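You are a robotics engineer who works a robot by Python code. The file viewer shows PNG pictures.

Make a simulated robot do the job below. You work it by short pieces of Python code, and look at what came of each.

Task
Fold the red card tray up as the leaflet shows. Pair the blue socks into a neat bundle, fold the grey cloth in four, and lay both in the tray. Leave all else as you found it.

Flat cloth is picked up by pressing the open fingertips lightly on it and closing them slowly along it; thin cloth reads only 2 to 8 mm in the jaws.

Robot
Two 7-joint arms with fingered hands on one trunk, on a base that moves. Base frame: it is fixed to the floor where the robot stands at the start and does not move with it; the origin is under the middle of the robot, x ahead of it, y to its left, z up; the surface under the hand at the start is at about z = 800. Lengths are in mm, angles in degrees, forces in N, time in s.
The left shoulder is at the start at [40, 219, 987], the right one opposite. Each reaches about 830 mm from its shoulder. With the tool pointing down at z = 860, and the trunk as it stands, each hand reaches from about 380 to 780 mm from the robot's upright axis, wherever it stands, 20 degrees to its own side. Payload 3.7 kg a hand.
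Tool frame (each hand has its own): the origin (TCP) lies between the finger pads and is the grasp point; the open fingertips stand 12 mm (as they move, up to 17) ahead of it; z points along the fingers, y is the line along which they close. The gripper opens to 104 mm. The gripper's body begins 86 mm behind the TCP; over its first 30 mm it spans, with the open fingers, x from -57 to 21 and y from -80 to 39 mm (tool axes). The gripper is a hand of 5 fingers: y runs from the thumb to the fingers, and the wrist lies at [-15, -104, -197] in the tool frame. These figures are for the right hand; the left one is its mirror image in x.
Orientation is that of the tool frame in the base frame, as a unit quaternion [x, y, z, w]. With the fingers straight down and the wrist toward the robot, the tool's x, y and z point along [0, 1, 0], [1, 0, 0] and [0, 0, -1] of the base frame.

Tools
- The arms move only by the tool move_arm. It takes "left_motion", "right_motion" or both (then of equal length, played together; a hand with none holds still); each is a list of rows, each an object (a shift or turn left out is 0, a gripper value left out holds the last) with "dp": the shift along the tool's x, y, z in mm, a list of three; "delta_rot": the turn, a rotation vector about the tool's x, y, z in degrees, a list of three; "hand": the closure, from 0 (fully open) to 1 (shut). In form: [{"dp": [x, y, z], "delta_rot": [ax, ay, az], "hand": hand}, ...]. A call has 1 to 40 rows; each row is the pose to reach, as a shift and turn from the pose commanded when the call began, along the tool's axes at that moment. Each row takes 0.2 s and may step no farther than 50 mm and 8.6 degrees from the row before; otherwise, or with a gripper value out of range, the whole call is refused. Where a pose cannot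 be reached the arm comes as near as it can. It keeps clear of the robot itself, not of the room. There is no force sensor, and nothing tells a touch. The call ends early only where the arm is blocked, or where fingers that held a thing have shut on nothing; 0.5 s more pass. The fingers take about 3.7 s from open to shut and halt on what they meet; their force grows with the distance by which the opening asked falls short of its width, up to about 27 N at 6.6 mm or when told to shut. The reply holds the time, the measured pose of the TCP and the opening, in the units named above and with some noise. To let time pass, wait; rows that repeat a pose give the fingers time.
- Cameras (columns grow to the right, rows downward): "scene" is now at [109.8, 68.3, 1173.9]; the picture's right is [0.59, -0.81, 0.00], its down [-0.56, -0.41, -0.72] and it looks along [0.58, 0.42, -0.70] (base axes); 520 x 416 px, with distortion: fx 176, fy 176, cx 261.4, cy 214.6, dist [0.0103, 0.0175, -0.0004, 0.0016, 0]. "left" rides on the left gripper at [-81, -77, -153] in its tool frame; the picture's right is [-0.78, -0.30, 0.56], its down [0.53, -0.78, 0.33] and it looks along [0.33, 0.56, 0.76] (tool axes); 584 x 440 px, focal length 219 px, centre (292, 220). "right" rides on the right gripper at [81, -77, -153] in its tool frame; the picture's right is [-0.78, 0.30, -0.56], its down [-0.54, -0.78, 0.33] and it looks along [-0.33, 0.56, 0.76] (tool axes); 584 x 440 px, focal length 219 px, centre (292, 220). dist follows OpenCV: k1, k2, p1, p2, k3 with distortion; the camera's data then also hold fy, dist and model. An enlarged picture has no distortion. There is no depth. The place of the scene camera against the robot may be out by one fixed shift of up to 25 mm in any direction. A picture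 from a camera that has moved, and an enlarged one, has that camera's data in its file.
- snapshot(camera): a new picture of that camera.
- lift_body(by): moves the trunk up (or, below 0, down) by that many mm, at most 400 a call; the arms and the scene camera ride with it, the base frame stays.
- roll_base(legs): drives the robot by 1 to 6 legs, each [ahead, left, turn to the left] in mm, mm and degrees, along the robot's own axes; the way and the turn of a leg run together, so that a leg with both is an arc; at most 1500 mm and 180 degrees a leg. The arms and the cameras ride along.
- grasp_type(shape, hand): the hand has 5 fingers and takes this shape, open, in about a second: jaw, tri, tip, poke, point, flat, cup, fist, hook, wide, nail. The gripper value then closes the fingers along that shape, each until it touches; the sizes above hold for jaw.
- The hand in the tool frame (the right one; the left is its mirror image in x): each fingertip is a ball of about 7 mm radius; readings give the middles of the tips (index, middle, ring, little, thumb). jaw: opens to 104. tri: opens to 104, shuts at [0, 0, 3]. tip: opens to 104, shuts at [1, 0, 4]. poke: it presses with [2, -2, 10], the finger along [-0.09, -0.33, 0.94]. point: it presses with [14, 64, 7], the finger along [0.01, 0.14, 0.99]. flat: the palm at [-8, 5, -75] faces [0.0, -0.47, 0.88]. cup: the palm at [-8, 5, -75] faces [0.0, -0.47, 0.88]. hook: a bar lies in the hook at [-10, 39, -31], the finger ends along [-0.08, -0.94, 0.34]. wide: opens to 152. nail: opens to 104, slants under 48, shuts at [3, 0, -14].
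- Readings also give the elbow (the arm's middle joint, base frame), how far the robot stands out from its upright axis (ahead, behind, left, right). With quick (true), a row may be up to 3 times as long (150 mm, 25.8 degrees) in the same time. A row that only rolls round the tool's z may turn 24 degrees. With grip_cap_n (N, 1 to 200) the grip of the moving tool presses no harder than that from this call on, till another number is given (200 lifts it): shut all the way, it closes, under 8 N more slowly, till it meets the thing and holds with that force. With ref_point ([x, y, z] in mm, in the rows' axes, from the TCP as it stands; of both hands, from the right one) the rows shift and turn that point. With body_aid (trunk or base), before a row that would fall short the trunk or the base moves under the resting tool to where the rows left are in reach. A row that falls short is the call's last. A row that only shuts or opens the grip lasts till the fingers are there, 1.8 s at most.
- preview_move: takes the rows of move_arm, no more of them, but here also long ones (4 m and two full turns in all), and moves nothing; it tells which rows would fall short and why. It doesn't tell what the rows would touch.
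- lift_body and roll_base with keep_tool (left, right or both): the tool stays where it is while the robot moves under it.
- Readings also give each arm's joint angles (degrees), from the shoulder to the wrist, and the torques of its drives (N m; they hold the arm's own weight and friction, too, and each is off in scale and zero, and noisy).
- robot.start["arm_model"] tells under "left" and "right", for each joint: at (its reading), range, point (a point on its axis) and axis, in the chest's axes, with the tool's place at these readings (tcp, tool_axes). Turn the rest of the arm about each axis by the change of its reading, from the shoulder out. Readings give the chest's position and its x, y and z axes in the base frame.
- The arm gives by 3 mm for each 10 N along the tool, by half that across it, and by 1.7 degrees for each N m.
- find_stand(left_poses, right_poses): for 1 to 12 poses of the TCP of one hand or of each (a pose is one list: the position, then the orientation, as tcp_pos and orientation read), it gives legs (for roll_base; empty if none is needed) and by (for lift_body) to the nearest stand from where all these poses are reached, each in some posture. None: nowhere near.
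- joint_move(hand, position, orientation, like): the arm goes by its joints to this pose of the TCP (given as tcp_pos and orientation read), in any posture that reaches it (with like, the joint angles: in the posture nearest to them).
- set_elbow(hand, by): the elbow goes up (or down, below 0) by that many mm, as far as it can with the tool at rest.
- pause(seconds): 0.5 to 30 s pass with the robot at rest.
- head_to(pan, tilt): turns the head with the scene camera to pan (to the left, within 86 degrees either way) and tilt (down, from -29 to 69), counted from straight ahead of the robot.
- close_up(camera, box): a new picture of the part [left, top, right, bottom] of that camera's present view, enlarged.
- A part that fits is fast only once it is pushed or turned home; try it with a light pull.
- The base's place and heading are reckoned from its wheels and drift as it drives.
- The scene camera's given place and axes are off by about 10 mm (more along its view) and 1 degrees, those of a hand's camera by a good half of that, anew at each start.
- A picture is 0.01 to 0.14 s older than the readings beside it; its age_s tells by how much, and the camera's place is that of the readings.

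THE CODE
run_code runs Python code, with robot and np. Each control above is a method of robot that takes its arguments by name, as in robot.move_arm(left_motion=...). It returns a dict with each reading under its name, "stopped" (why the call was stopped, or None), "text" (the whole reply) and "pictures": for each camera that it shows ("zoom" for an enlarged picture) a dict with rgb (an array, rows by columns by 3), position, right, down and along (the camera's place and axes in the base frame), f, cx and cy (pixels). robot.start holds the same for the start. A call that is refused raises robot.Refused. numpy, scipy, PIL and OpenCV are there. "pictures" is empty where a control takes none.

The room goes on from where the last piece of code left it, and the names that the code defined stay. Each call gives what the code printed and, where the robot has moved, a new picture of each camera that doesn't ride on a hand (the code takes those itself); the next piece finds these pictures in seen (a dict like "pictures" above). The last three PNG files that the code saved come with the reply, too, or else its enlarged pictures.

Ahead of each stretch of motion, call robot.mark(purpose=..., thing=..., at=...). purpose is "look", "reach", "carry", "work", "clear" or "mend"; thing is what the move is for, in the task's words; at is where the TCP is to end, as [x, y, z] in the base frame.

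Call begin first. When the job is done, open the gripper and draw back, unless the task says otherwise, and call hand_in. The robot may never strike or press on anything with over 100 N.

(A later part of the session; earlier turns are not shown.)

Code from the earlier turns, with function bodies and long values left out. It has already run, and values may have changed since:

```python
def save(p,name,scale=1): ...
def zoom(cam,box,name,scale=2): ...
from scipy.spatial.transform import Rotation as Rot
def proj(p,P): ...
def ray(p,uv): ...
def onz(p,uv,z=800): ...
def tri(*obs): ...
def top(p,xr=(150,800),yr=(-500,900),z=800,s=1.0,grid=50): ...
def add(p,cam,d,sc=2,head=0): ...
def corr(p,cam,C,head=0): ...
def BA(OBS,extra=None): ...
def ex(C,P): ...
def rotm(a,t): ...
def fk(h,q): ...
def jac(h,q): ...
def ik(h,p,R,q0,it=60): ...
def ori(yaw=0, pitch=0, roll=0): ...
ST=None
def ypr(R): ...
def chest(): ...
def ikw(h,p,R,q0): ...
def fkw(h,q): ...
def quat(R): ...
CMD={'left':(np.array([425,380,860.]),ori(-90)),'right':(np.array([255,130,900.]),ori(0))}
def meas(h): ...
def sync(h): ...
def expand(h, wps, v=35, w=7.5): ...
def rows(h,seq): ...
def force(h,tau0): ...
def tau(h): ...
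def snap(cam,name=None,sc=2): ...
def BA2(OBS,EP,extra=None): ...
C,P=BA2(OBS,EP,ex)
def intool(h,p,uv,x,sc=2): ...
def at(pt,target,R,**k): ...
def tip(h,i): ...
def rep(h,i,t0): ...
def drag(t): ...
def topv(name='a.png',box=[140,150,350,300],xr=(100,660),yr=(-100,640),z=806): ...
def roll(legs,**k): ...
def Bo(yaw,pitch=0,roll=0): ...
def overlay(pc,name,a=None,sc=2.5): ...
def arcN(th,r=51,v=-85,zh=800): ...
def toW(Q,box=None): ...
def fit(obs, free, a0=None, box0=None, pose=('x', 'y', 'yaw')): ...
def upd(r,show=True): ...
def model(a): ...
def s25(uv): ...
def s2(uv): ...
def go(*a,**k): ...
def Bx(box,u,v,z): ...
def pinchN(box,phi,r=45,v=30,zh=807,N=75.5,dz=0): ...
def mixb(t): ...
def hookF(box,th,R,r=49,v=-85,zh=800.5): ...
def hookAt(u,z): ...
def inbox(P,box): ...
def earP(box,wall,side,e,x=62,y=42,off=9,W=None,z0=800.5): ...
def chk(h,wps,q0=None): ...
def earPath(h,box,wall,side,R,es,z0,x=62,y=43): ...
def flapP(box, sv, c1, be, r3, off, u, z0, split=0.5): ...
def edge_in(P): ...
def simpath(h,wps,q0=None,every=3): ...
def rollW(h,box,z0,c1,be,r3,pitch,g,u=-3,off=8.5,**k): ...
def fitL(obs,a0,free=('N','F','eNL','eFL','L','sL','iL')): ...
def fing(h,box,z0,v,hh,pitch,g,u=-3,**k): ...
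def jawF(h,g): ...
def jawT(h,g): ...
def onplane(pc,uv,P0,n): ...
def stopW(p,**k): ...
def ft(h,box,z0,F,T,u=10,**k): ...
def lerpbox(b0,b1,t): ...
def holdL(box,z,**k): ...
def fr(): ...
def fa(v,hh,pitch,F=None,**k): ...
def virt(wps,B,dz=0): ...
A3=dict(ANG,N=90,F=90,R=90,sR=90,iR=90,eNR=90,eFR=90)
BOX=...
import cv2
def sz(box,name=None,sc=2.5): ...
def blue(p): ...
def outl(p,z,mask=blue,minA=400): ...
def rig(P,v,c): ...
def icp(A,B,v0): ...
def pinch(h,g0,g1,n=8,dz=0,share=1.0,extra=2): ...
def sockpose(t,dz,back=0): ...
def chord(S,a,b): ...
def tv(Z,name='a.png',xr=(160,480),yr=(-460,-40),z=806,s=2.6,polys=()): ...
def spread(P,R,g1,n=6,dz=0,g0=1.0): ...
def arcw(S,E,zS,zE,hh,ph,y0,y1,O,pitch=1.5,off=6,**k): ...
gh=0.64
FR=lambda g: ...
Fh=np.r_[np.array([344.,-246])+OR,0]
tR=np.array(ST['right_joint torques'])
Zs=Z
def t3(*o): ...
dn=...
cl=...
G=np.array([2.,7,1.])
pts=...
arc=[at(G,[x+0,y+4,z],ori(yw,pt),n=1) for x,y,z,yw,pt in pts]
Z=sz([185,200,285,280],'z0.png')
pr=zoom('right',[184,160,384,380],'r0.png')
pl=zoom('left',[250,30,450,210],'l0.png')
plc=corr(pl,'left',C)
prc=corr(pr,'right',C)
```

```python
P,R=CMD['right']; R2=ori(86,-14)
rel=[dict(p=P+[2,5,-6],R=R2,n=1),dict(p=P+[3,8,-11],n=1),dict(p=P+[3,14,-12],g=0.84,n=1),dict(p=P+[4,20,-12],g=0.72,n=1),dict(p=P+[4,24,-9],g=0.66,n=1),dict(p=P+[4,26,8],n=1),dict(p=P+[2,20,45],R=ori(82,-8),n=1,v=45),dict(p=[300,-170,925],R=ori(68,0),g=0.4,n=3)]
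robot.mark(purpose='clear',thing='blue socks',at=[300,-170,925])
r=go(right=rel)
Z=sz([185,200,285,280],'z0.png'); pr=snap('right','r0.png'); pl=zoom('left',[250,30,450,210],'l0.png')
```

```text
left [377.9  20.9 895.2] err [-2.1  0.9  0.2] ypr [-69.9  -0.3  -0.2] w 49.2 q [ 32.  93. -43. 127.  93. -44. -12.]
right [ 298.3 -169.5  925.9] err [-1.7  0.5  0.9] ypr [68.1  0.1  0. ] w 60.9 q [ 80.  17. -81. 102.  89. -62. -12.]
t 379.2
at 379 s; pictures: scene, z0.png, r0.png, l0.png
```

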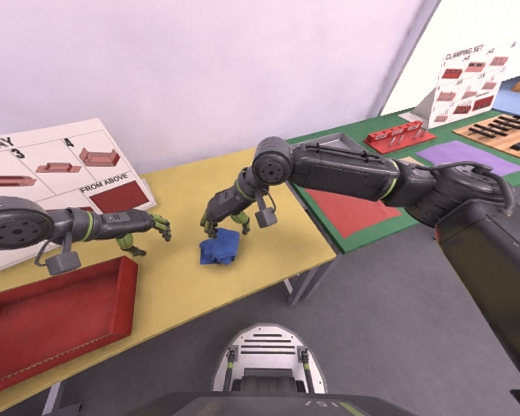

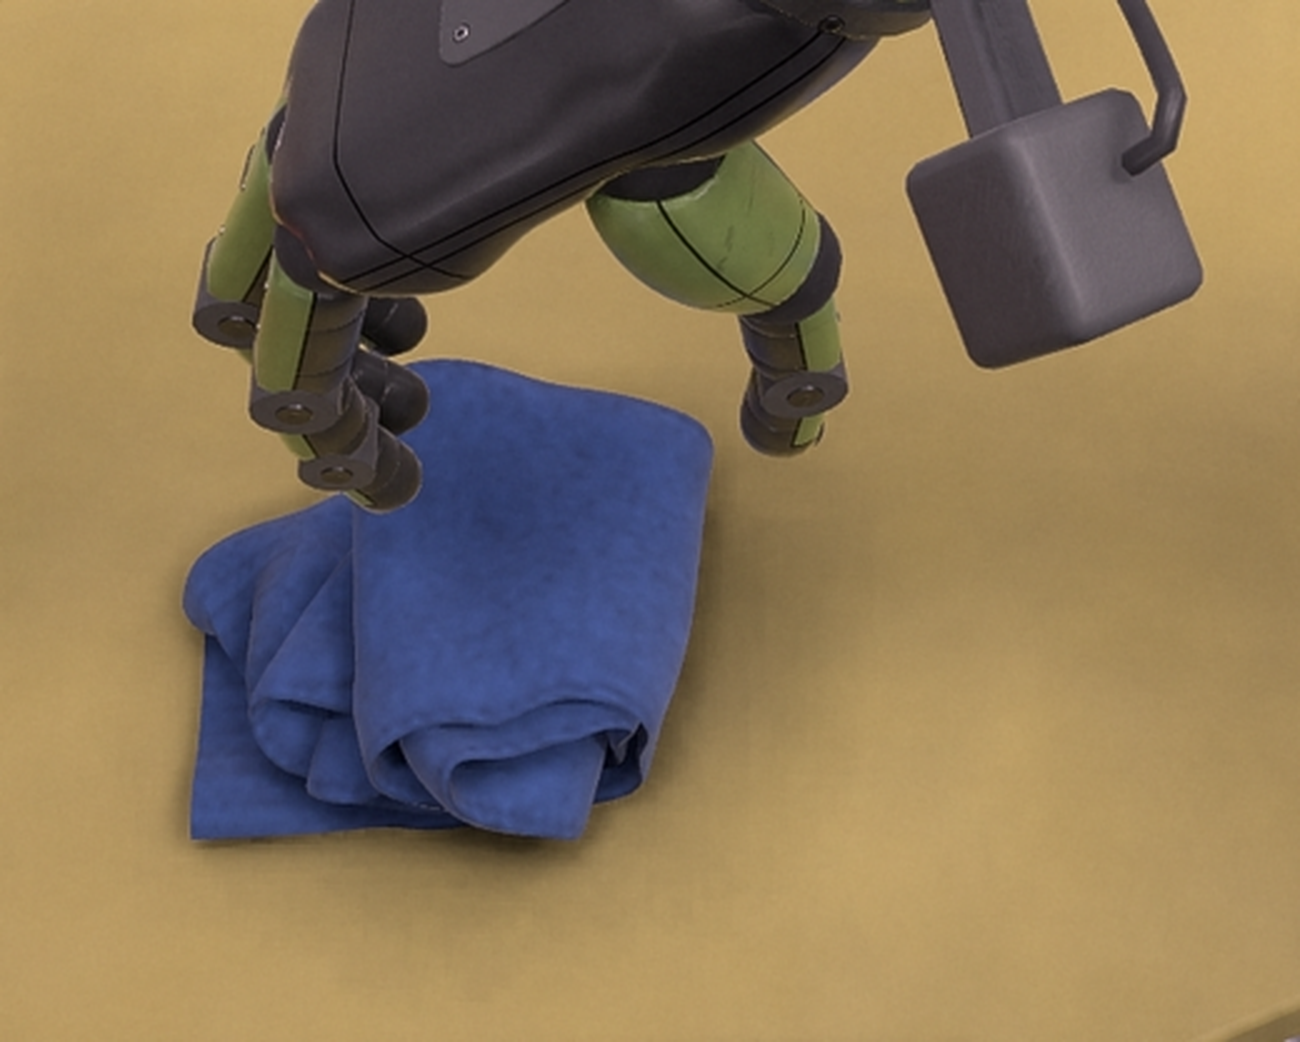

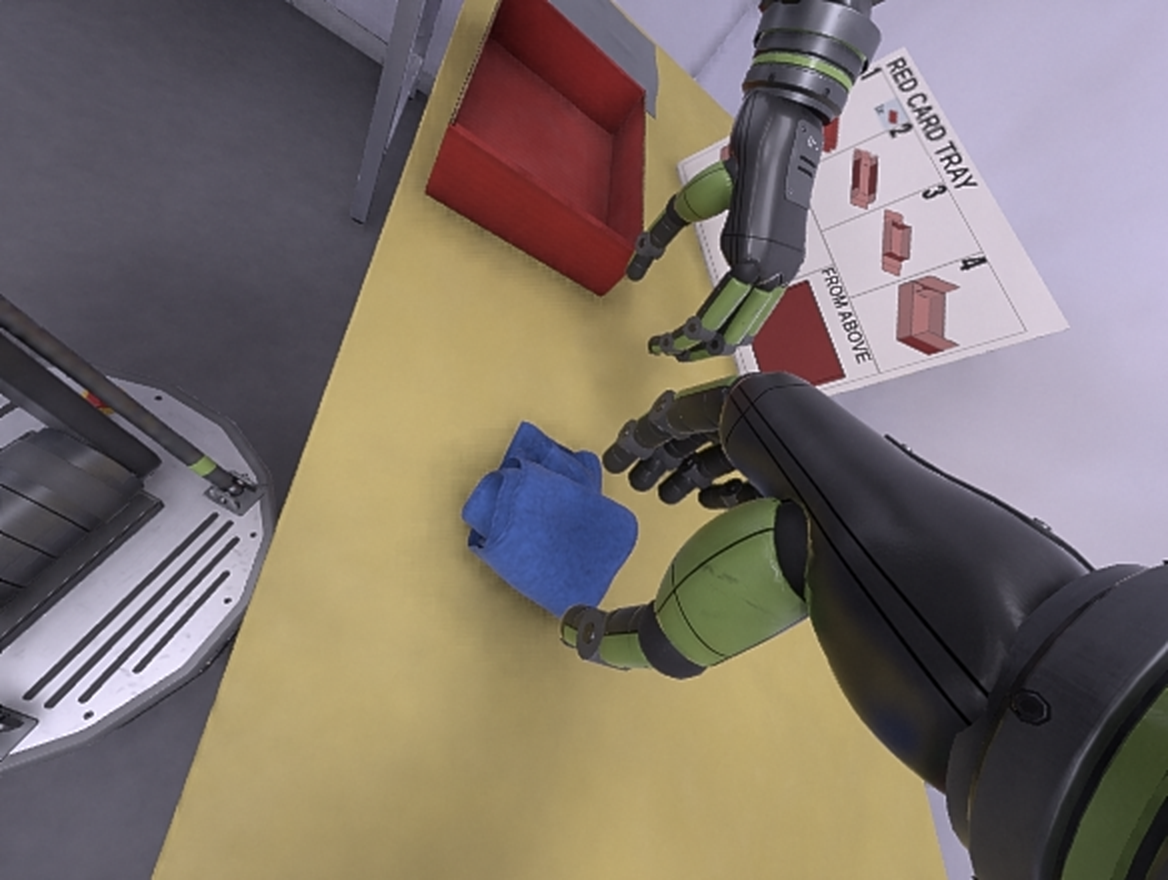

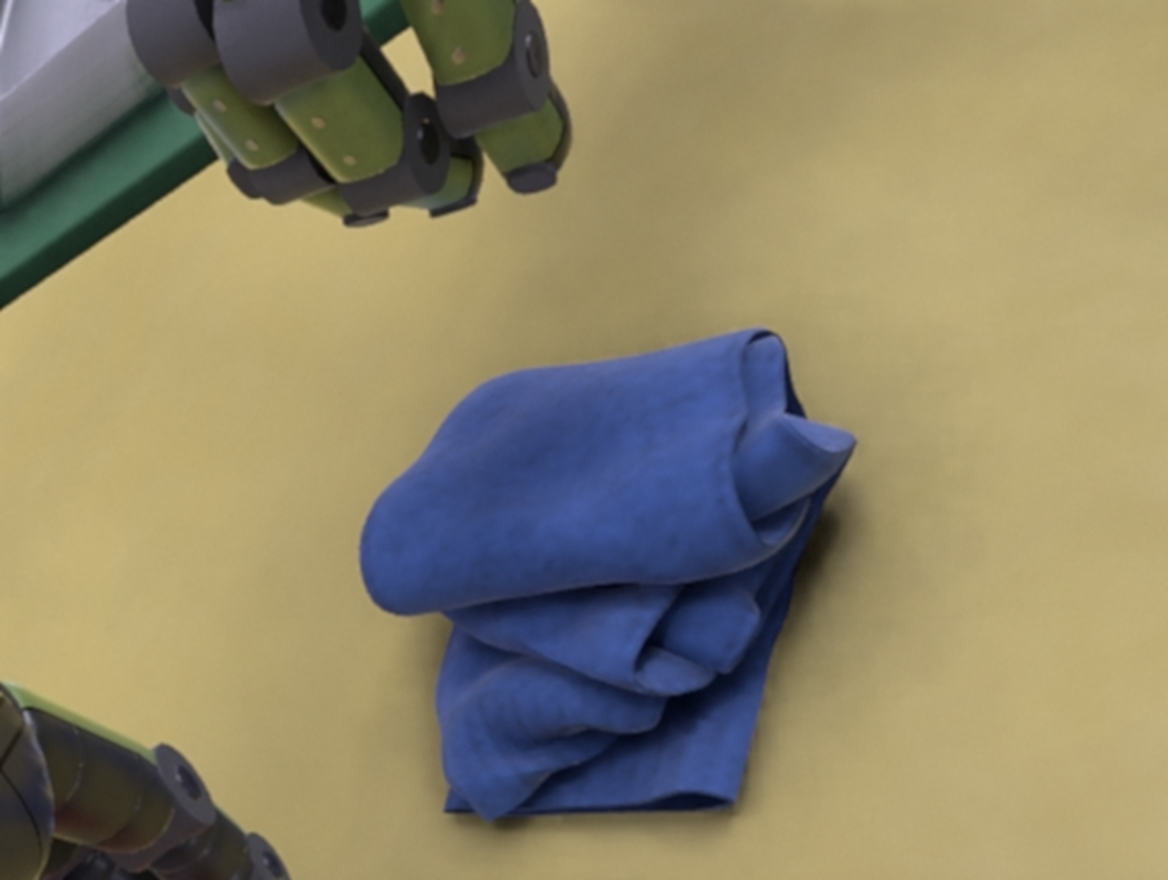

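```python
Zb=Z; plc=corr(pl,'left',C); prc=corr(pr,'right',C)
print('cuff near',t3((Z,(191,838),2.5),(plc,(735,803),2),(prc,(525,423),2)),'bend near',t3((Z,(652,730),2.5),(plc,(755,331),2)),'lobe',t3((Z,(583,836),2.5),(plc,(855,440),2)),'heel far',t3((Z,(430,362),2.5),(plc,(365,560),2),(prc,(636,520),2)),'bend far',t3((Z,(712,440),2.5),(plc,(500,378),2),(prc,(570,617),2)))
CL=dict(NR=np.array([271.,557]),NL=np.array([296.,805]),FL=np.array([545.,775]),FR=np.array([519.,529]))
def plan(B):
    L=[dict(p=[330,800,930],R=ori(-14)),dict(p=[420,775,816],R=ori(-14)),dict(p=[430,760,960],R=ori(-14)),dict(p=[300,760,825],R=ori(-14,25)),dict(p=[330,760,900],R=ori(-30,10)),dict(p=[405,640,860],R=ori(-96)),dict(p=[405,640,816],R=ori(-96)),dict(p=[405,640,1020],R=ori(-96)),dict(p=[370,400,1020],R=ori(-96)),dict(p=[357,275,830],R=ori(-96,-20))]
    Rr=[dict(p=[350,450,930],R=ori(10)),dict(p=[397,558,808],R=ori(2)),dict(p=[407,543,952],R=ori(2)),dict(p=[277,543,817],R=ori(2,25)),dict(p=[280,550,900],R=ori(20,10)),dict(p=[305,650,852],R=ori(84)),dict(p=[305,650,808],R=ori(84)),dict(p=[305,650,1012],R=ori(84)),dict(p=[270,410,1012],R=ori(84)),dict(p=[257,285,822],R=ori(84,20))]
    return L,Rr
def simw(h,wps,q0=None):
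    q=np.array(ST[h+'_joint angles']) if q0 is None else np.array(q0,float); c,A=chest(); sv=CMD[h]
    for w in wps:
        for (p,R,g) in expand(h,[w]):
            p_=A.T@(p-c); R_=A.T@R
            for i in range(15):
                pp,RR,pts,axs=fk(h,q); e=np.r_[(p_-pp)/200,Rot.from_matrix(R_@RR.T).as_rotvec()]
                J=np.vstack([np.cross(axs,pp-pts).T/200,axs.T]); q=q+np.degrees(J.T@np.linalg.solve(J@J.T+1e-4*np.eye(6),e))
        CMD[h]=(p,R); print(np.round(q),'elbow(chest)',np.round(pts[3]),'err',np.linalg.norm(e).round(3))
    CMD[h]=sv; return q
for B in ((-130,500,10),(-160,490,3)):
    print(B); L,Rr=plan(B); simw('left',virt(L,B)); print(); simw('right',virt(Rr,B))
```

```text
cuff near [314. -65. 808.] bend near [ 279. -171.  833.] lobe [ 269. -147.  813.] heel far [ 384. -148.  849.] bend far [ 344. -207.  828.]
(-130, 500, 10)
[ 53.  52. -43. 111.  60. -77.  22.] elbow(chest) [ 214.  457. -112.] err 0.0
[ 51.  35. -51.  85.  49. -63.  13.] elbow(chest) [ 254.  388. -158.] err 0.0
[ 66.  33. -48.  88.  56. -80.  16.] elbow(chest) [295. 378. -98.] err 0.0
[ 15.  56. -38. 123.  17. -38.  41.] elbow(chest) [ 103.  473. -176.] err 0.0
[ 52.  57. -54. 113.  66. -53.   9.] elbow(chest) [ 192.  475. -103.] err 0.0
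[ 71.  15. -64.  53.  98. -84. -74.] elbow(chest) [337. 282. -92.] err 0.0
[ 68.  13. -65.  49.  97. -81. -79.] elbow(chest) [ 332.  273. -110.] err 0.0
[ 86.  14. -60.  53. 104. -96. -64.] elbow(chest) [351. 278. -11.] err 0.0
[ 88. -12. -65.  48.  98. -82. -47.] elbow(chest) [347. 135.  -0.] err 0.0
[-1342.   305. -1985.    24.  -518. -1141. -2583.] elbow(chest) [192. -38. 115.] err 0.792

[ 81.  44. -81. 123.  50. -87.  77.] elbow(chest) [ 278. -429.  -36.] err 0.0
[ 71.  20. -89.  94.  34. -82.  87.] elbow(chest) [ 327. -311. -101.] err 0.0
[ 84.  23. -80.  99.  49. -93.  80.] elbow(chest) [ 338. -328.  -29.] err 0.0
[  66.   16. -109.  122.    1. -112.  113.] elbow(chest) [ 320. -293. -132.] err 0.0
[ 80.  28. -94. 130.  31. -92.  93.] elbow(chest) [ 325. -351.  -52.] err 0.0
[  88.   18. -103.   93.   86.  -39.    2.] elbow(chest) [ 347. -303.  -17.] err 0.0
[  83.   17. -105.   90.   83.  -36.    1.] elbow(chest) [ 346. -297.  -42.] err 0.0
[102.  20. -92.  94. 102. -54.  -0.] elbow(chest) [ 339. -309.   64.] err 0.0
[102.  64. -90. 121. 112. -62. -18.] elbow(chest) [ 192. -499.   33.] err 0.0
[  70.   86. -102.  109.  150.  -41.  -98.] elbow(chest) [  75. -537.  -18.] err 0.0
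(-160, 490, 3)
[ 50.  60. -40. 109.  63. -74.  21.] elbow(chest) [178. 486. -95.] err 0.0
[ 49.  43. -48.  84.  52. -61.  13.] elbow(chest) [ 232.  421. -148.] err 0.0
[ 65.  41. -45.  86.  58. -79.  15.] elbow(chest) [271. 414. -93.] err 0.0
[  9.  63. -33. 121.  14. -34.  49.] elbow(chest) [  80.  495. -147.] err 0.0
[ 50.  66. -52. 111.  70. -49.   8.] elbow(chest) [157. 500. -83.] err 0.0
[ 71.  22. -62.  51.  99. -85. -76.] elbow(chest) [326. 320. -89.] err 0.0
[ 67.  20. -62.  47.  98. -82. -81.] elbow(chest) [ 324.  311. -107.] err 0.0
[ 86.  21. -59.  51. 103. -97. -66.] elbow(chest) [341. 317. -11.] err 0.0
[ 88.  -3. -63.  49.  98. -83. -47.] elbow(chest) [355. 180.  -3.] err 0.0
[ -554.  -162.  -571.   104.  -581.  -275. -1006.] elbow(chest) [  69.  -78. -112.] err 2.824

[ 82.  32. -83. 109.  50. -82.  70.] elbow(chest) [ 316. -374.  -34.] err 0.0
[ 72.   8. -90.  78.  37. -75.  79.] elbow(chest) [ 342. -244.  -96.] err 0.0
[ 85.  11. -81.  83.  49. -86.  72.] elbow(chest) [ 354. -261.  -23.] err 0.0
[  68.   11. -108.  112.    3. -101.  108.] elbow(chest) [ 330. -260. -123.] err 0.0
[ 82.  20. -94. 118.  33. -83.  86.] elbow(chest) [ 342. -310.  -45.] err 0.0
[ 84.   6. -98.  76.  96. -44. -15.] elbow(chest) [ 355. -236.  -34.] err 0.0
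[  80.    5. -100.   73.   94.  -40.  -17.] elbow(chest) [ 352. -230.  -60.] err 0.0
[ 99.   7. -89.  77. 106. -58. -13.] elbow(chest) [ 353. -239.   50.] err 0.0
[ 98.  49. -86. 108. 112. -63. -24.] elbow(chest) [ 259. -449.   31.] err 0.0
[ 60.  71. -84.  99. 139. -47. -87.] elbow(chest) [ 147. -514.  -60.] err 0.0
at 379 s; pictures: none, as the robot has not moved
```

```python
def elb(h,q,dz):
    q=np.array(q,float); p0,R0,pts,axs=fk(h,q); zt=pts[3][2]+dz
    for i in range(200):
        pp,RR,pts,axs=fk(h,q); e=np.r_[(p0-pp)/200,Rot.from_matrix(R0@RR.T).as_rotvec()]
        J=np.vstack([np.cross(axs,pp-pts).T/200,axs.T]); je=np.r_[np.cross(axs[:3],pts[3]-pts[:3])[:,2],0,0,0,0]/200
        Jf=np.vstack([J,je]); ef=np.r_[e,np.clip((zt-pts[3][2])/200,-0.02,0.02)]
        q=q+np.degrees(Jf.T@np.linalg.solve(Jf@Jf.T+1e-4*np.eye(7),ef))
    return q
print(ST['left_elbow'],ST['right_elbow'])
def plan(B):
    L=[dict(p=[350,790,930],R=ori(-14)),dict(p=[420,775,816],R=ori(-14)),dict(p=[435,730,960],R=ori(-14)),dict(p=[325,715,825],R=ori(-14,15)),dict(p=[350,715,900],R=ori(-30,10)),dict(p=[420,600,860],R=ori(-96)),dict(p=[420,600,816],R=ori(-96)),dict(p=[420,600,1005],R=ori(-96)),dict(p=[370,400,1005],R=ori(-96)),dict(p=[357,275,830],R=ori(-96,-8))]
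    Rr=[dict(p=[370,470,930],R=ori(15)),dict(p=[397,558,808],R=ori(8)),dict(p=[412,513,952],R=ori(8)),dict(p=[302,498,817],R=ori(8,15)),dict(p=[300,500,900],R=ori(20,10)),dict(p=[320,610,852],R=ori(84)),dict(p=[320,610,808],R=ori(84)),dict(p=[320,610,997],R=ori(84)),dict(p=[270,410,997],R=ori(84)),dict(p=[257,285,822],R=ori(84,20)),dict(p=[280,200,930],R=ori(75)),dict(p=[325,-135,820],R=ori(70))]
    return L,Rr
qR=elb('right',ST['right_joint angles'],-110); qL=elb('left',ST['left_joint angles'],-60); print(qR.round(),qL.round())
for B in ((-125,440,6),):
    print(B); L,Rr=plan(B); simw('left',virt(L,B)); print(); simw('right',virt(Rr,B),qR)
```

```text
[201.9, 367.1, 1146.9] [99.0, -506.9, 1085.8]
[ 57.   8. -54. 102.  71. -87. -17.] [ 161.   99. -165.  127.   88.  -56.  -12.]
(-125, 440, 6)
[ 50.  62. -40. 106.  67. -71.  15.] elbow(chest) [173. 490. -91.] err 0.0
[ 47.  47. -46.  86.  57. -59.   7.] elbow(chest) [ 214.  440. -144.] err 0.0
[ 63.  42. -45.  90.  59. -79.  14.] elbow(chest) [264. 420. -95.] err 0.0
[ 24.  61. -41. 120.  32. -46.  37.] elbow(chest) [ 120.  488. -144.] err 0.0
[ 46.  62. -47. 112.  69. -53.   6.] elbow(chest) [ 166.  490. -102.] err 0.0
[ 69.  21. -59.  55.  96. -86. -75.] elbow(chest) [325. 315. -99.] err 0.0
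[ 65.  20. -60.  51.  95. -83. -79.] elbow(chest) [ 321.  307. -116.] err 0.0
[ 82.  21. -56.  56. 101. -97. -65.] elbow(chest) [341. 314. -29.] err 0.0
[ 81.   4. -61.  67.  95. -85. -42.] elbow(chest) [355. 224. -37.] err 0.0
[ 71. -20. -74.  40.  83. -70. -48.] elbow(chest) [318.  93. -88.] err 0.0

[  55.   14.  -51.  108.   28. -103.   50.] elbow(chest) [ 303. -285. -166.] err 0.0
[ 50.   1. -61.  82.  12. -87.  59.] elbow(chest) [ 290. -208. -196.] err 0.0
[  62.    4.  -51.   92.   23. -103.   52.] elbow(chest) [ 326. -230. -137.] err 0.0
[ 39.  15. -73. 116.  -8. -96.  71.] elbow(chest) [ 240. -287. -238.] err 0.0
[  48.   16.  -62.  123.   14. -101.   58.] elbow(chest) [ 277. -290. -200.] err 0.0
[ 61.   7. -66.  83.  66. -68. -12.] elbow(chest) [ 321. -239. -147.] err 0.0
[ 57.   6. -68.  80.  64. -63. -15.] elbow(chest) [ 311. -238. -165.] err 0.0
[ 75.   4. -59.  84.  74. -81.  -6.] elbow(chest) [ 350. -226.  -71.] err 0.0
[ 64.  38. -46. 118.  88. -86.  -6.] elbow(chest) [ 281. -403. -100.] err 0.0
[ 13.  65. -30. 113. 111. -51. -65.] elbow(chest) [  89. -504. -136.] err 0.0
[ 33.  76. -28. 117. 104. -71. -37.] elbow(chest) [ 102. -527.  -62.] err 0.0
[  48.   65.  -32.   28.  101.  -96. -108.] elbow(chest) [ 157. -505.  -83.] err 0.0
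at 379 s; pictures: none, as the robot has not moved
```

```python
B=(-125,440,6); L,Rr=plan(B); simw('right',virt(Rr,B))
print([w['p'].round(0) for w in (virt(L,B)[0],virt(Rr,B)[0])],[ypr(w['R']) for w in (virt(L,B)[0],virt(Rr,B)[0])])
b0=np.array(ST['robot x, y, heading']); d=np.array(B[:2])-b0[:2]; th=B[2]-b0[2]
leg=rotm([0,0,1],-np.radians(b0[2]+th/2))[:2,:2]@d/np.sinc(th/360); print(leg,th)
```

```text
[ 83.  25. -83. 108.  50. -84.  73.] elbow(chest) [ 333. -340.  -34.] err 0.0
[ 72.   6. -91.  82.  36. -77.  81.] elbow(chest) [ 342. -236.  -97.] err 0.0
[ 85.  14. -82.  92.  50. -87.  74.] elbow(chest) [ 351. -281.  -23.] err 0.0
[  69.   17. -102.  116.   13.  -95.  102.] elbow(chest) [ 328. -294. -114.] err 0.0
[ 80.  22. -93. 123.  31. -88.  88.] elbow(chest) [ 336. -324.  -54.] err 0.0
[ 85.  10. -99.  83.  89. -43.  -6.] elbow(chest) [ 354. -255.  -32.] err 0.0
[  80.    9. -101.   80.   87.  -39.   -7.] elbow(chest) [ 351. -249.  -57.] err 0.0
[ 98.  10. -90.  84. 101. -55.  -5.] elbow(chest) [ 352. -259.   44.] err 0.0
[ 99.  48. -89. 118. 104. -57.  -9.] elbow(chest) [ 263. -445.   34.] err 0.0
[ 60.  75. -88. 113. 134. -34. -81.] elbow(chest) [ 127. -523.  -50.] err 0.0
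[ 84.  83. -85. 117. 112. -60. -41.] elbow(chest) [ 100. -533.   -6.] err 0.0
[  70.   70.  -92.   28.  140.  -87. -113.] elbow(chest) [ 160. -512.  -45.] err 0.0
[array([508., -49., 930.]), array([ 354., -330.,  930.])] [array([-46.3,  -0. ,   0. ]), array([-17.3,  -0. ,   0. ])]
[-139.4  521.4] 32.3
at 379 s; pictures: none, as the robot has not moved
```

```python
l0,r0=virt(L,B)[0],virt(Rr,B)[0]
robot.mark(purpose='reach',thing='grey cloth',at=[397,558,810])
r=go(left=[dict(l0,g=0.58,n=13)],right=[dict(p=[305,-215,935],R=ori(48),g=0.48,n=3),dict(r0,g=0.58,n=9)])
r=roll([[-139,521,32]])
ps=corr(snap('scene','s0.png'),'scene',C,head=ST['robot x, y, heading'][2])
Z=sz([130,165,290,285],'z0.png')
```

```text
left [505.9 -48.8 929.8] err [-2.3 -0.1 -0.2] ypr [-46.4  -0.1  -0.2] w 43.5 q [ 50.  62. -40. 107.  67. -71.  15.]
right [ 352.8 -329.6  932.2] err [-1.3  0.2  2.2] ypr [-17.2   0.2   0. ] w 42.0 q [ 83.  26. -83. 109.  50. -84.  73.]
t 382.4
[-120.4  439.2    5.5] None
left [355.9 778.7 930.3] [-1.7 -6.3  0.3]
right [373.  459.  931.5] [-1.8 -5.9  1.5]
at 386 s; pictures: scene, s0.png, z0.png
```

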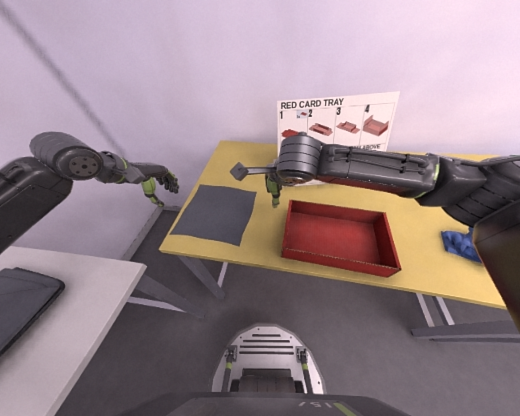

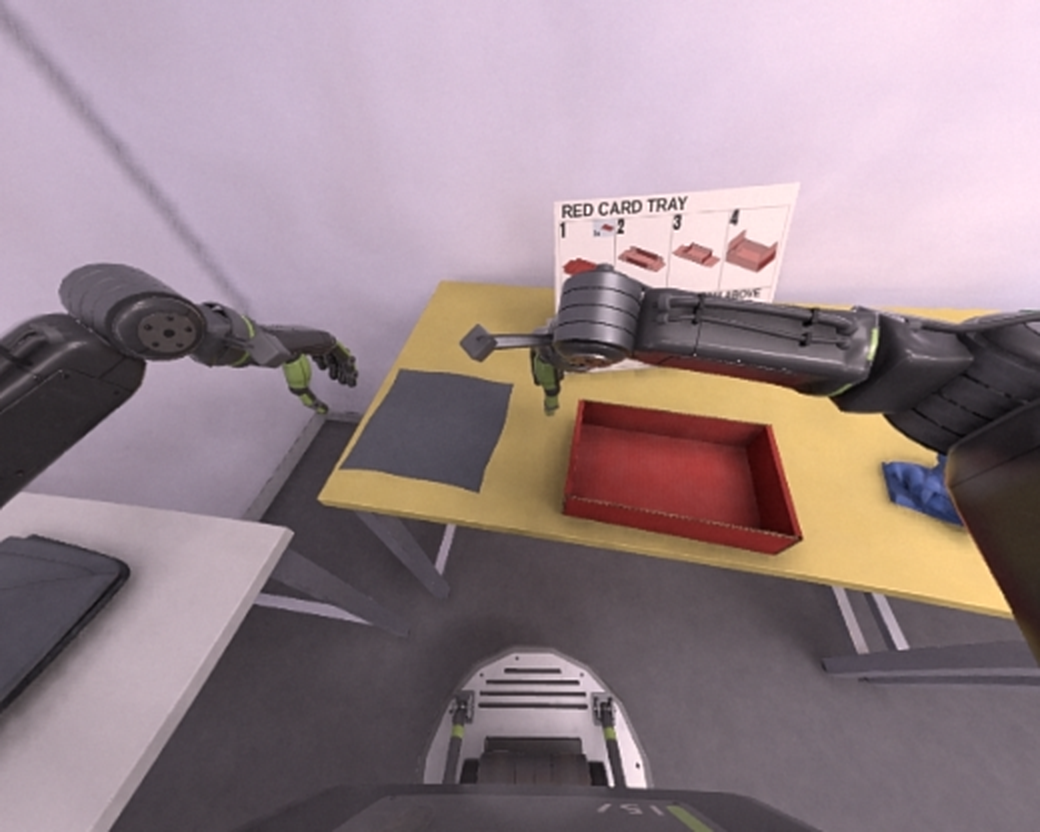

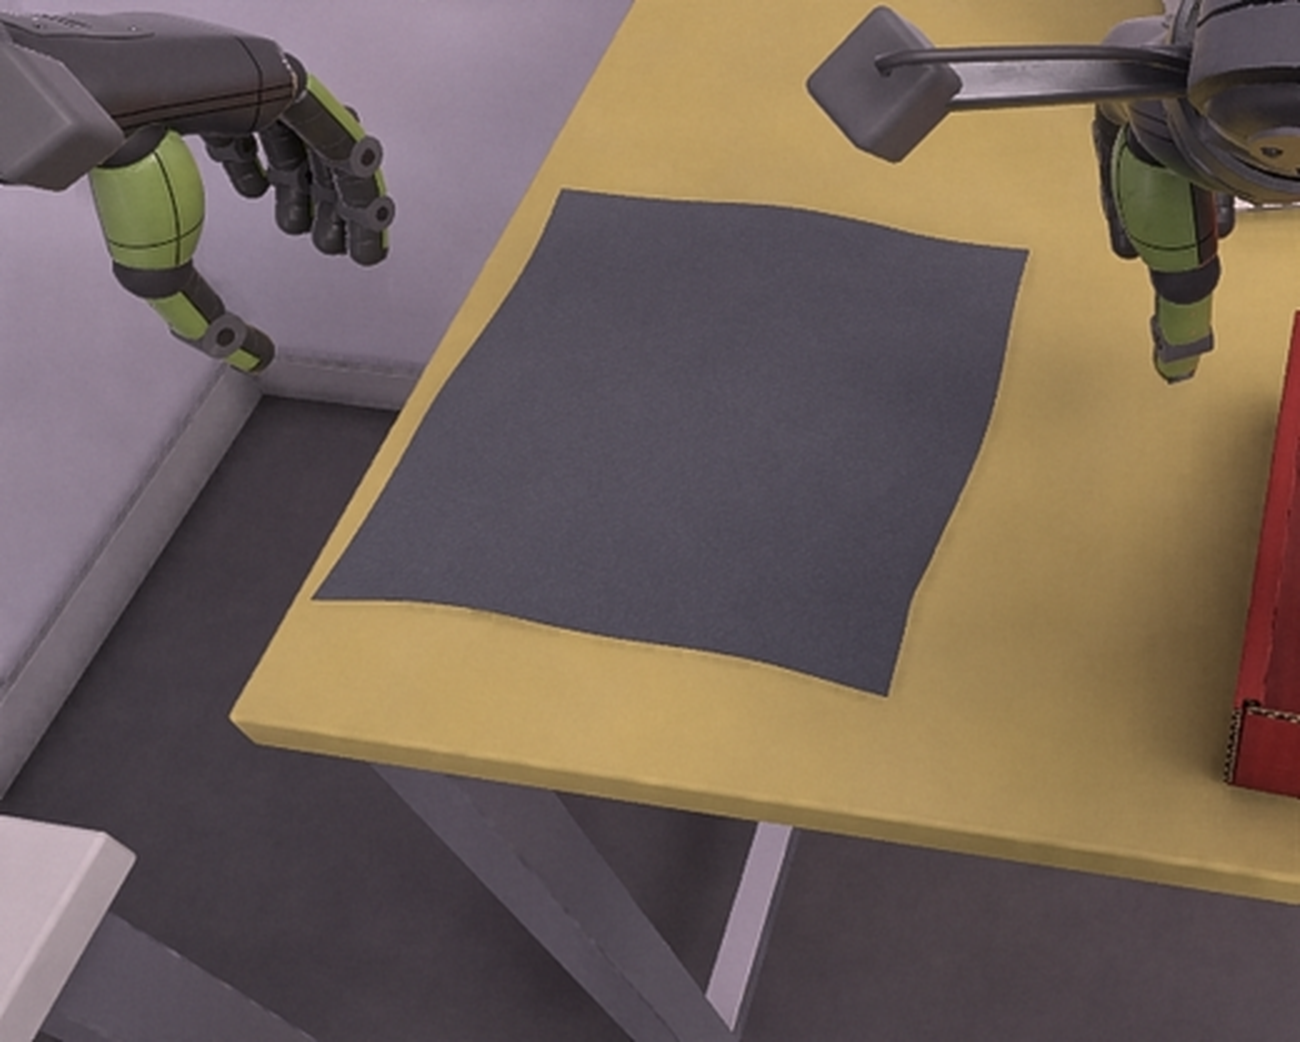

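```python
sync('left'); sync('right')
cp=dict(NL=(313,599),NR=(888,696),FR=(1029,251),FL=(562,189))
CL={k:onz(Z,(np.array(v)+0.5)/2.5-0.5,803)[:2] for k,v in cp.items()}; print({k:v.round(1) for k,v in CL.items()})
Zc=Z
tv(Z,xr=(200,600),yr=(480,860),z=803,s=2.4)
Zt=sz([270,185,415,290],'z1.png')
pl=snap('left','l0.png'); pr=snap('right','r0.png'); plc=corr(pl,'left',C); prc=corr(pr,'right',C)
for k,v in CL.items(): print(k,(proj(plc,np.r_[v,803])*2).round(0),(proj(prc,np.r_[v,803])*2).round(0))
```

```text
{'NL': array([295.7, 800.5]), 'NR': array([270., 554.]), 'FR': array([516.7, 523.8]), 'FL': array([544.9, 770.4])}
NL [737. 671.] [-222.  181.]
NR [1213.  361.] [216. 609.]
FR [800. 170.] [535. 381.]
FL [566. 390.] [332. 134.]
at 386 s; pictures: z1.png, l0.png, r0.png
```

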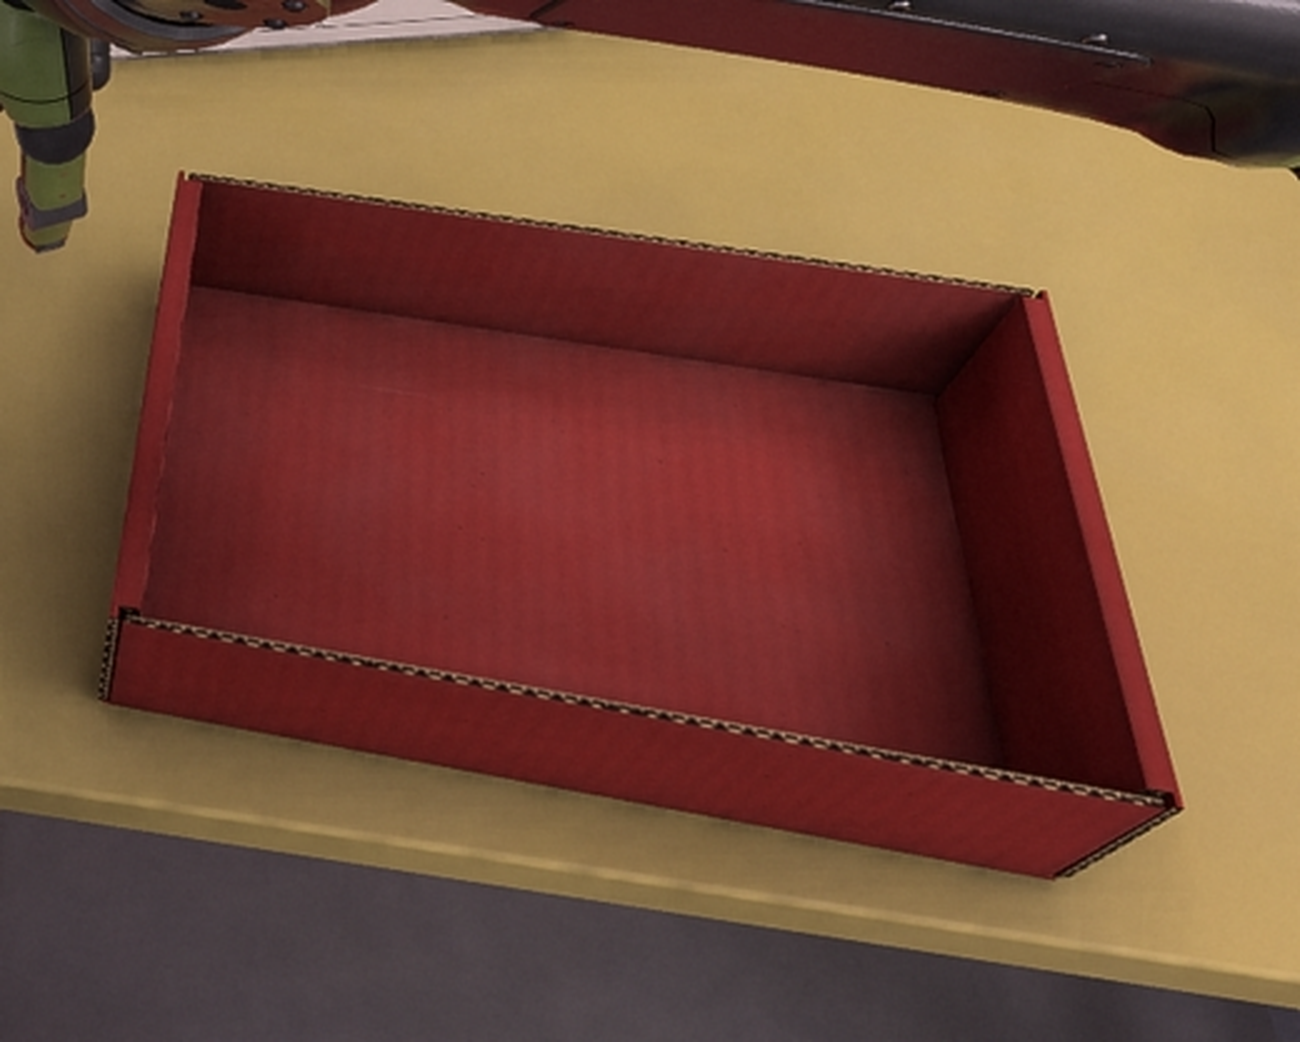

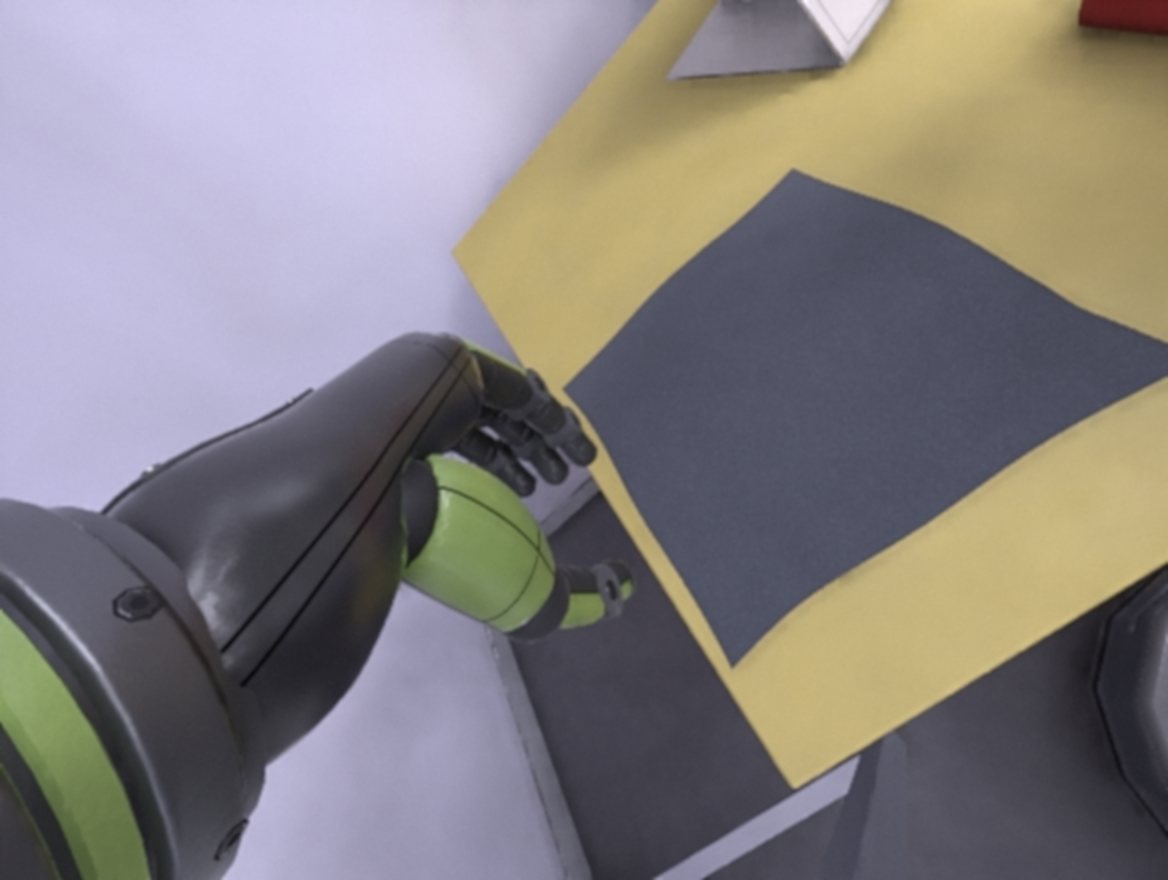

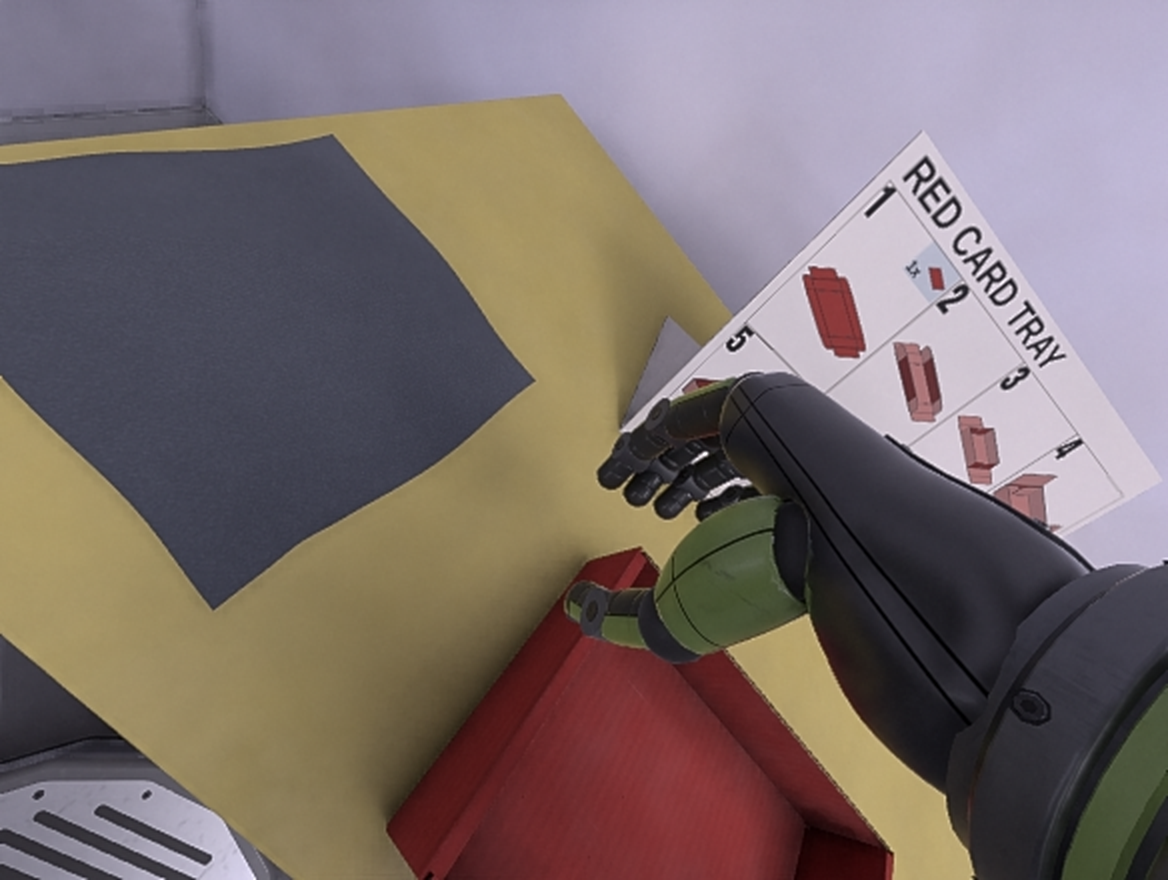

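```python
BOX,_=fit([(Zt,2.5,{('R',0):(1057,877),('L',0):(103,700),('R',3):(1181,807),('R',2):(1043,292),('L',3):(112,615),('L',2):(181,172)})],[],A3,BOX)
def grey(p):
    im=p['rgb'].astype(int); return ((im[...,0]<110)&(im[...,2]-im[...,0]>2)&(abs(im[...,0]-im[...,1])<14)&(im[...,0]>50)).astype(np.uint8)
m=grey(Zc); poly=np.array([proj(Zc,np.r_[CL[k]+(CL[k]-np.mean(list(CL.values()),0))*0.06,803]) for k in ('NL','NR','FR','FL')]).astype(np.int32)
mm=np.zeros_like(m); cv2.fillPoly(mm,[poly],1)
OC=outl(Zc,803,mask=lambda p:cv2.morphologyEx(m*mm,cv2.MORPH_CLOSE,np.ones((3,3),np.uint8)))[0]
mL=(CL['NL']+CL['FL'])/2; mR=(CL['NR']+CL['FR'])/2; ev=(mL-mR)/np.linalg.norm(mL-mR); eu=np.array([ev[1],-ev[0]]); c0=(mL+mR)/2
U=(OC-c0)@eu; V=(OC-c0)@ev
vL=np.median(V[(abs(U)<25)&(V>0)]); vR=np.median(V[(abs(U)<25)&(V<0)]); print(c0,eu,vL,vR,'far mean',U[(abs(V)<110)&(U>0)].mean(),'near mean',U[(abs(V)<110)&(U<0)].mean())
du=(U[(abs(V)<110)&(U>0)].mean()+U[(abs(V)<110)&(U<0)].mean())/4
gL=c0+du*eu+(vL-15)*ev+[1.5,0]; gR=c0+du*eu+(vR+15)*ev; print(gL,gR)
RL=ori(-10,1.5); RR=ori(2,1.5)
lw=[dict(p=np.r_[gL-[8,0],850],R=RL,n=4),dict(p=np.r_[gL,825],n=1),dict(p=np.r_[gL,822],n=1)]
rw=[dict(p=np.r_[gR-[3,14],885],R=ori(5,1.5),n=3),dict(p=np.r_[gR,845],R=RR,n=1,v=45),dict(p=np.r_[gR,820],n=1),dict(p=np.r_[gR,814],n=1)]
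robot.mark(purpose='reach',thing='grey cloth',at=np.r_[gR,808].round().tolist())
r=go(left=lw,right=rw)
tL=np.array(ST['left_joint torques']); tR=np.array(ST['right_joint torques'])
pl=zoom('left',[200,150,400,330],'l0.png'); pr=zoom('right',[184,150,384,330],'r0.png')
```

```text
rms px 2.86 {'c': [318.4, 261.5], 'yaw': -6.9, 'z': 802.8} {'N': 90.0, 'eNL': 90.0, 'eNR': 90.0, 'leaf': 0.0, 'F': 90.0, 'eFL': 90.0, 'eFR': 90.0, 'L': 90.0, 'sL': 90.0, 'iL': 90.0, 'R': 90.0, 'sR': 90.0, 'iR': 90.0}
[406.8 662.2] [ 1.  -0.1] 119.88938240707674 -126.89530322052914 far mean 124.21437748984052 near mean -116.65344443988356
[421.6 766.2] [396.5 550.7]
left [421.1 766.9 822.9] err [-0.5  0.7  0.9] ypr [-9.8  1.6 -0.1] w 43.2 q [ 45.  49. -46.  91.  52. -60.  17.]
right [395.7 552.6 814. ] err [-0.8  1.9  0. ] ypr [ 2.1  1.5 -0.2] w 42.0 q [ 72.   5. -92.  83.  34. -82.  88.]
t 388.1
at 388 s; pictures: scene, l0.png, r0.png
```

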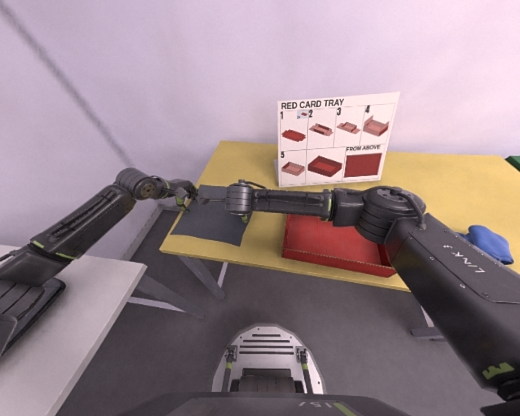

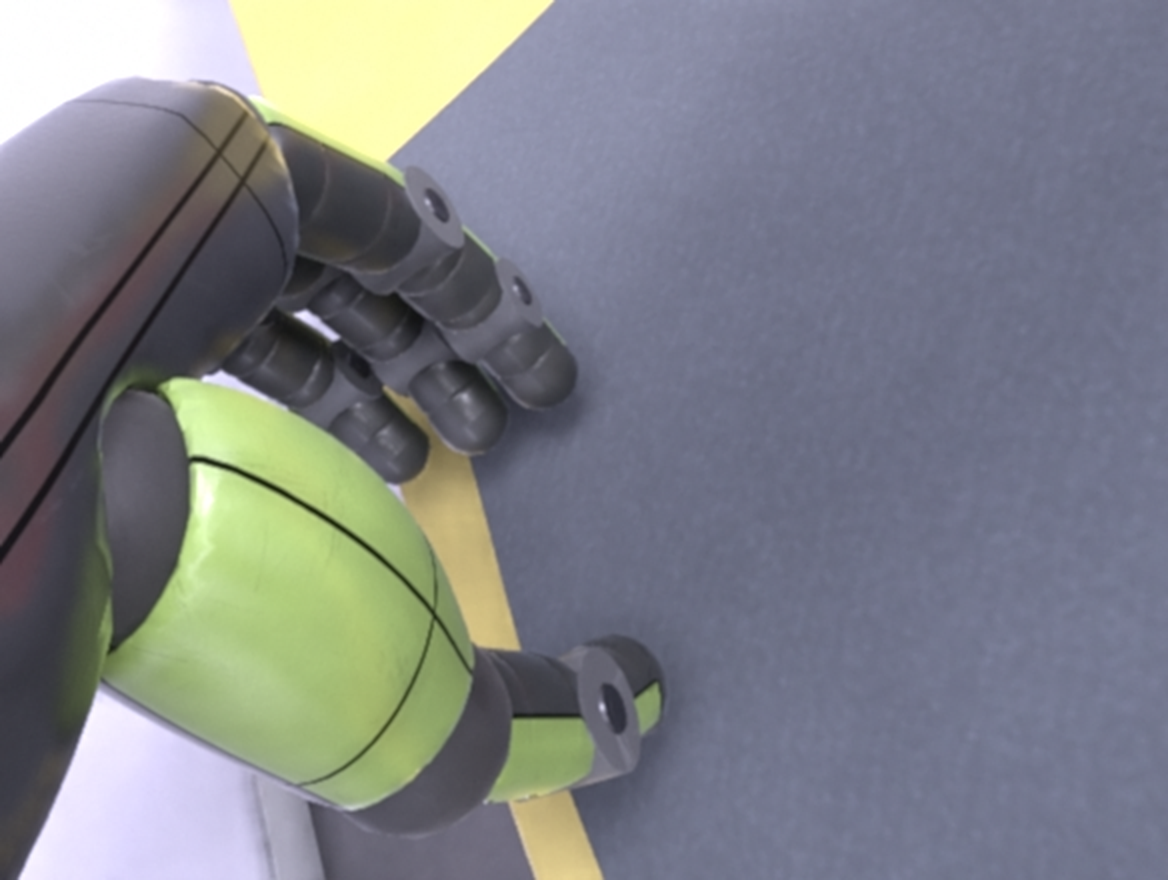

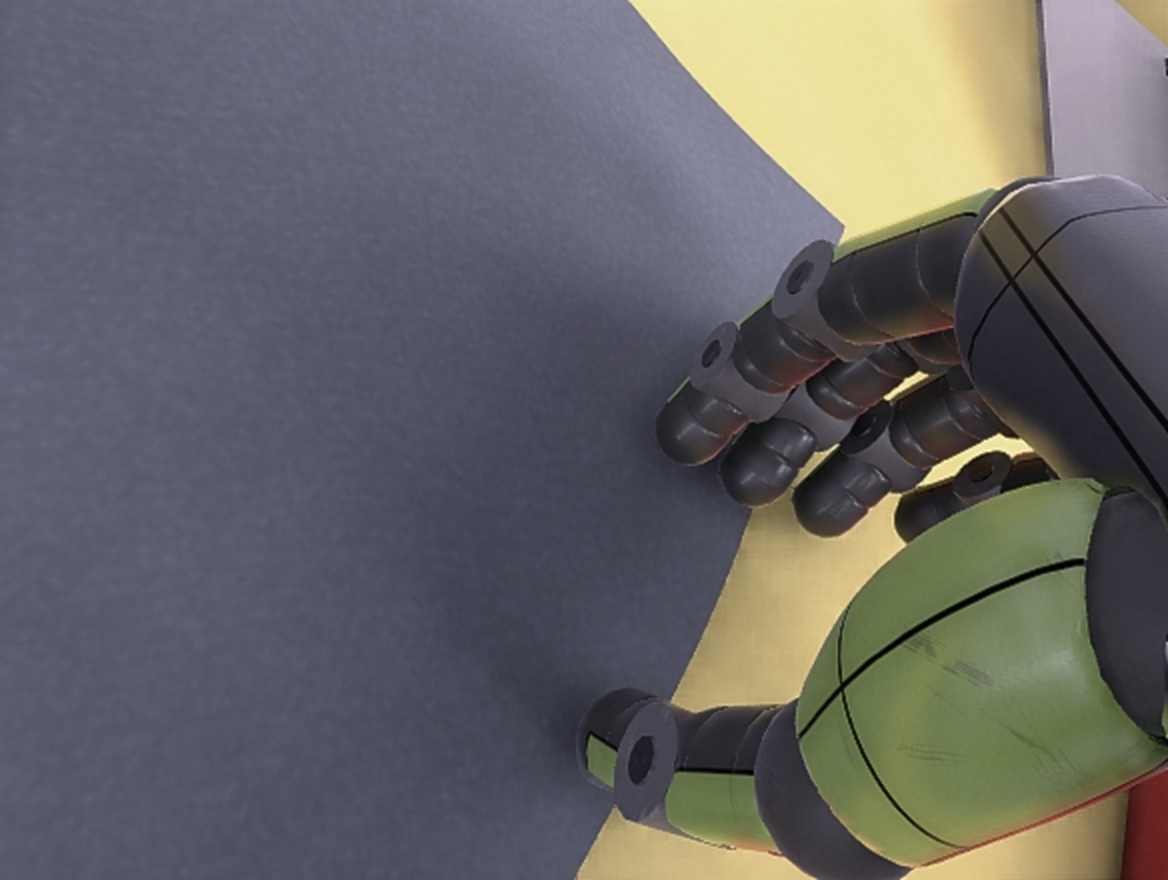

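```python
r=go(left=[dict(p=np.r_[gL,813],n=2)],right=[dict(p=np.r_[gR+[0,1],805],n=2)])
rep('left',4,tL); rep('right',4,tR)
```

```text
left [420.8 766.4 817.9] err [-0.8  0.2  4.9] ypr [-9.8  1.6 -0.1] w 43.5 q [ 45.  48. -46.  90.  52. -59.  16.]
right [395.8 553.8 810. ] err [-0.7  2.1  5. ] ypr [ 2.3  1.3 -0. ] w 44.1 q [ 72.   4. -92.  82.  34. -81.  87.]
t 389.0
e [-0.8  0.2  4.9] F [-2.6  0.6  7.4] tip [391.4 771.3 813.7] [ -6.5  29.6   4.2  -0.2 -29.9   3.4] ypr [-9.8  1.6 -0.1]
e [-0.7  2.1  5. ] F [-0.9 -2.3  8.5] tip [365.7 551.5 807.2] [  6.1  29.2   4.3  -1.1 -30.2   2.1] ypr [ 2.3  1.3 -0. ]
at 389 s; pictures: scene
```

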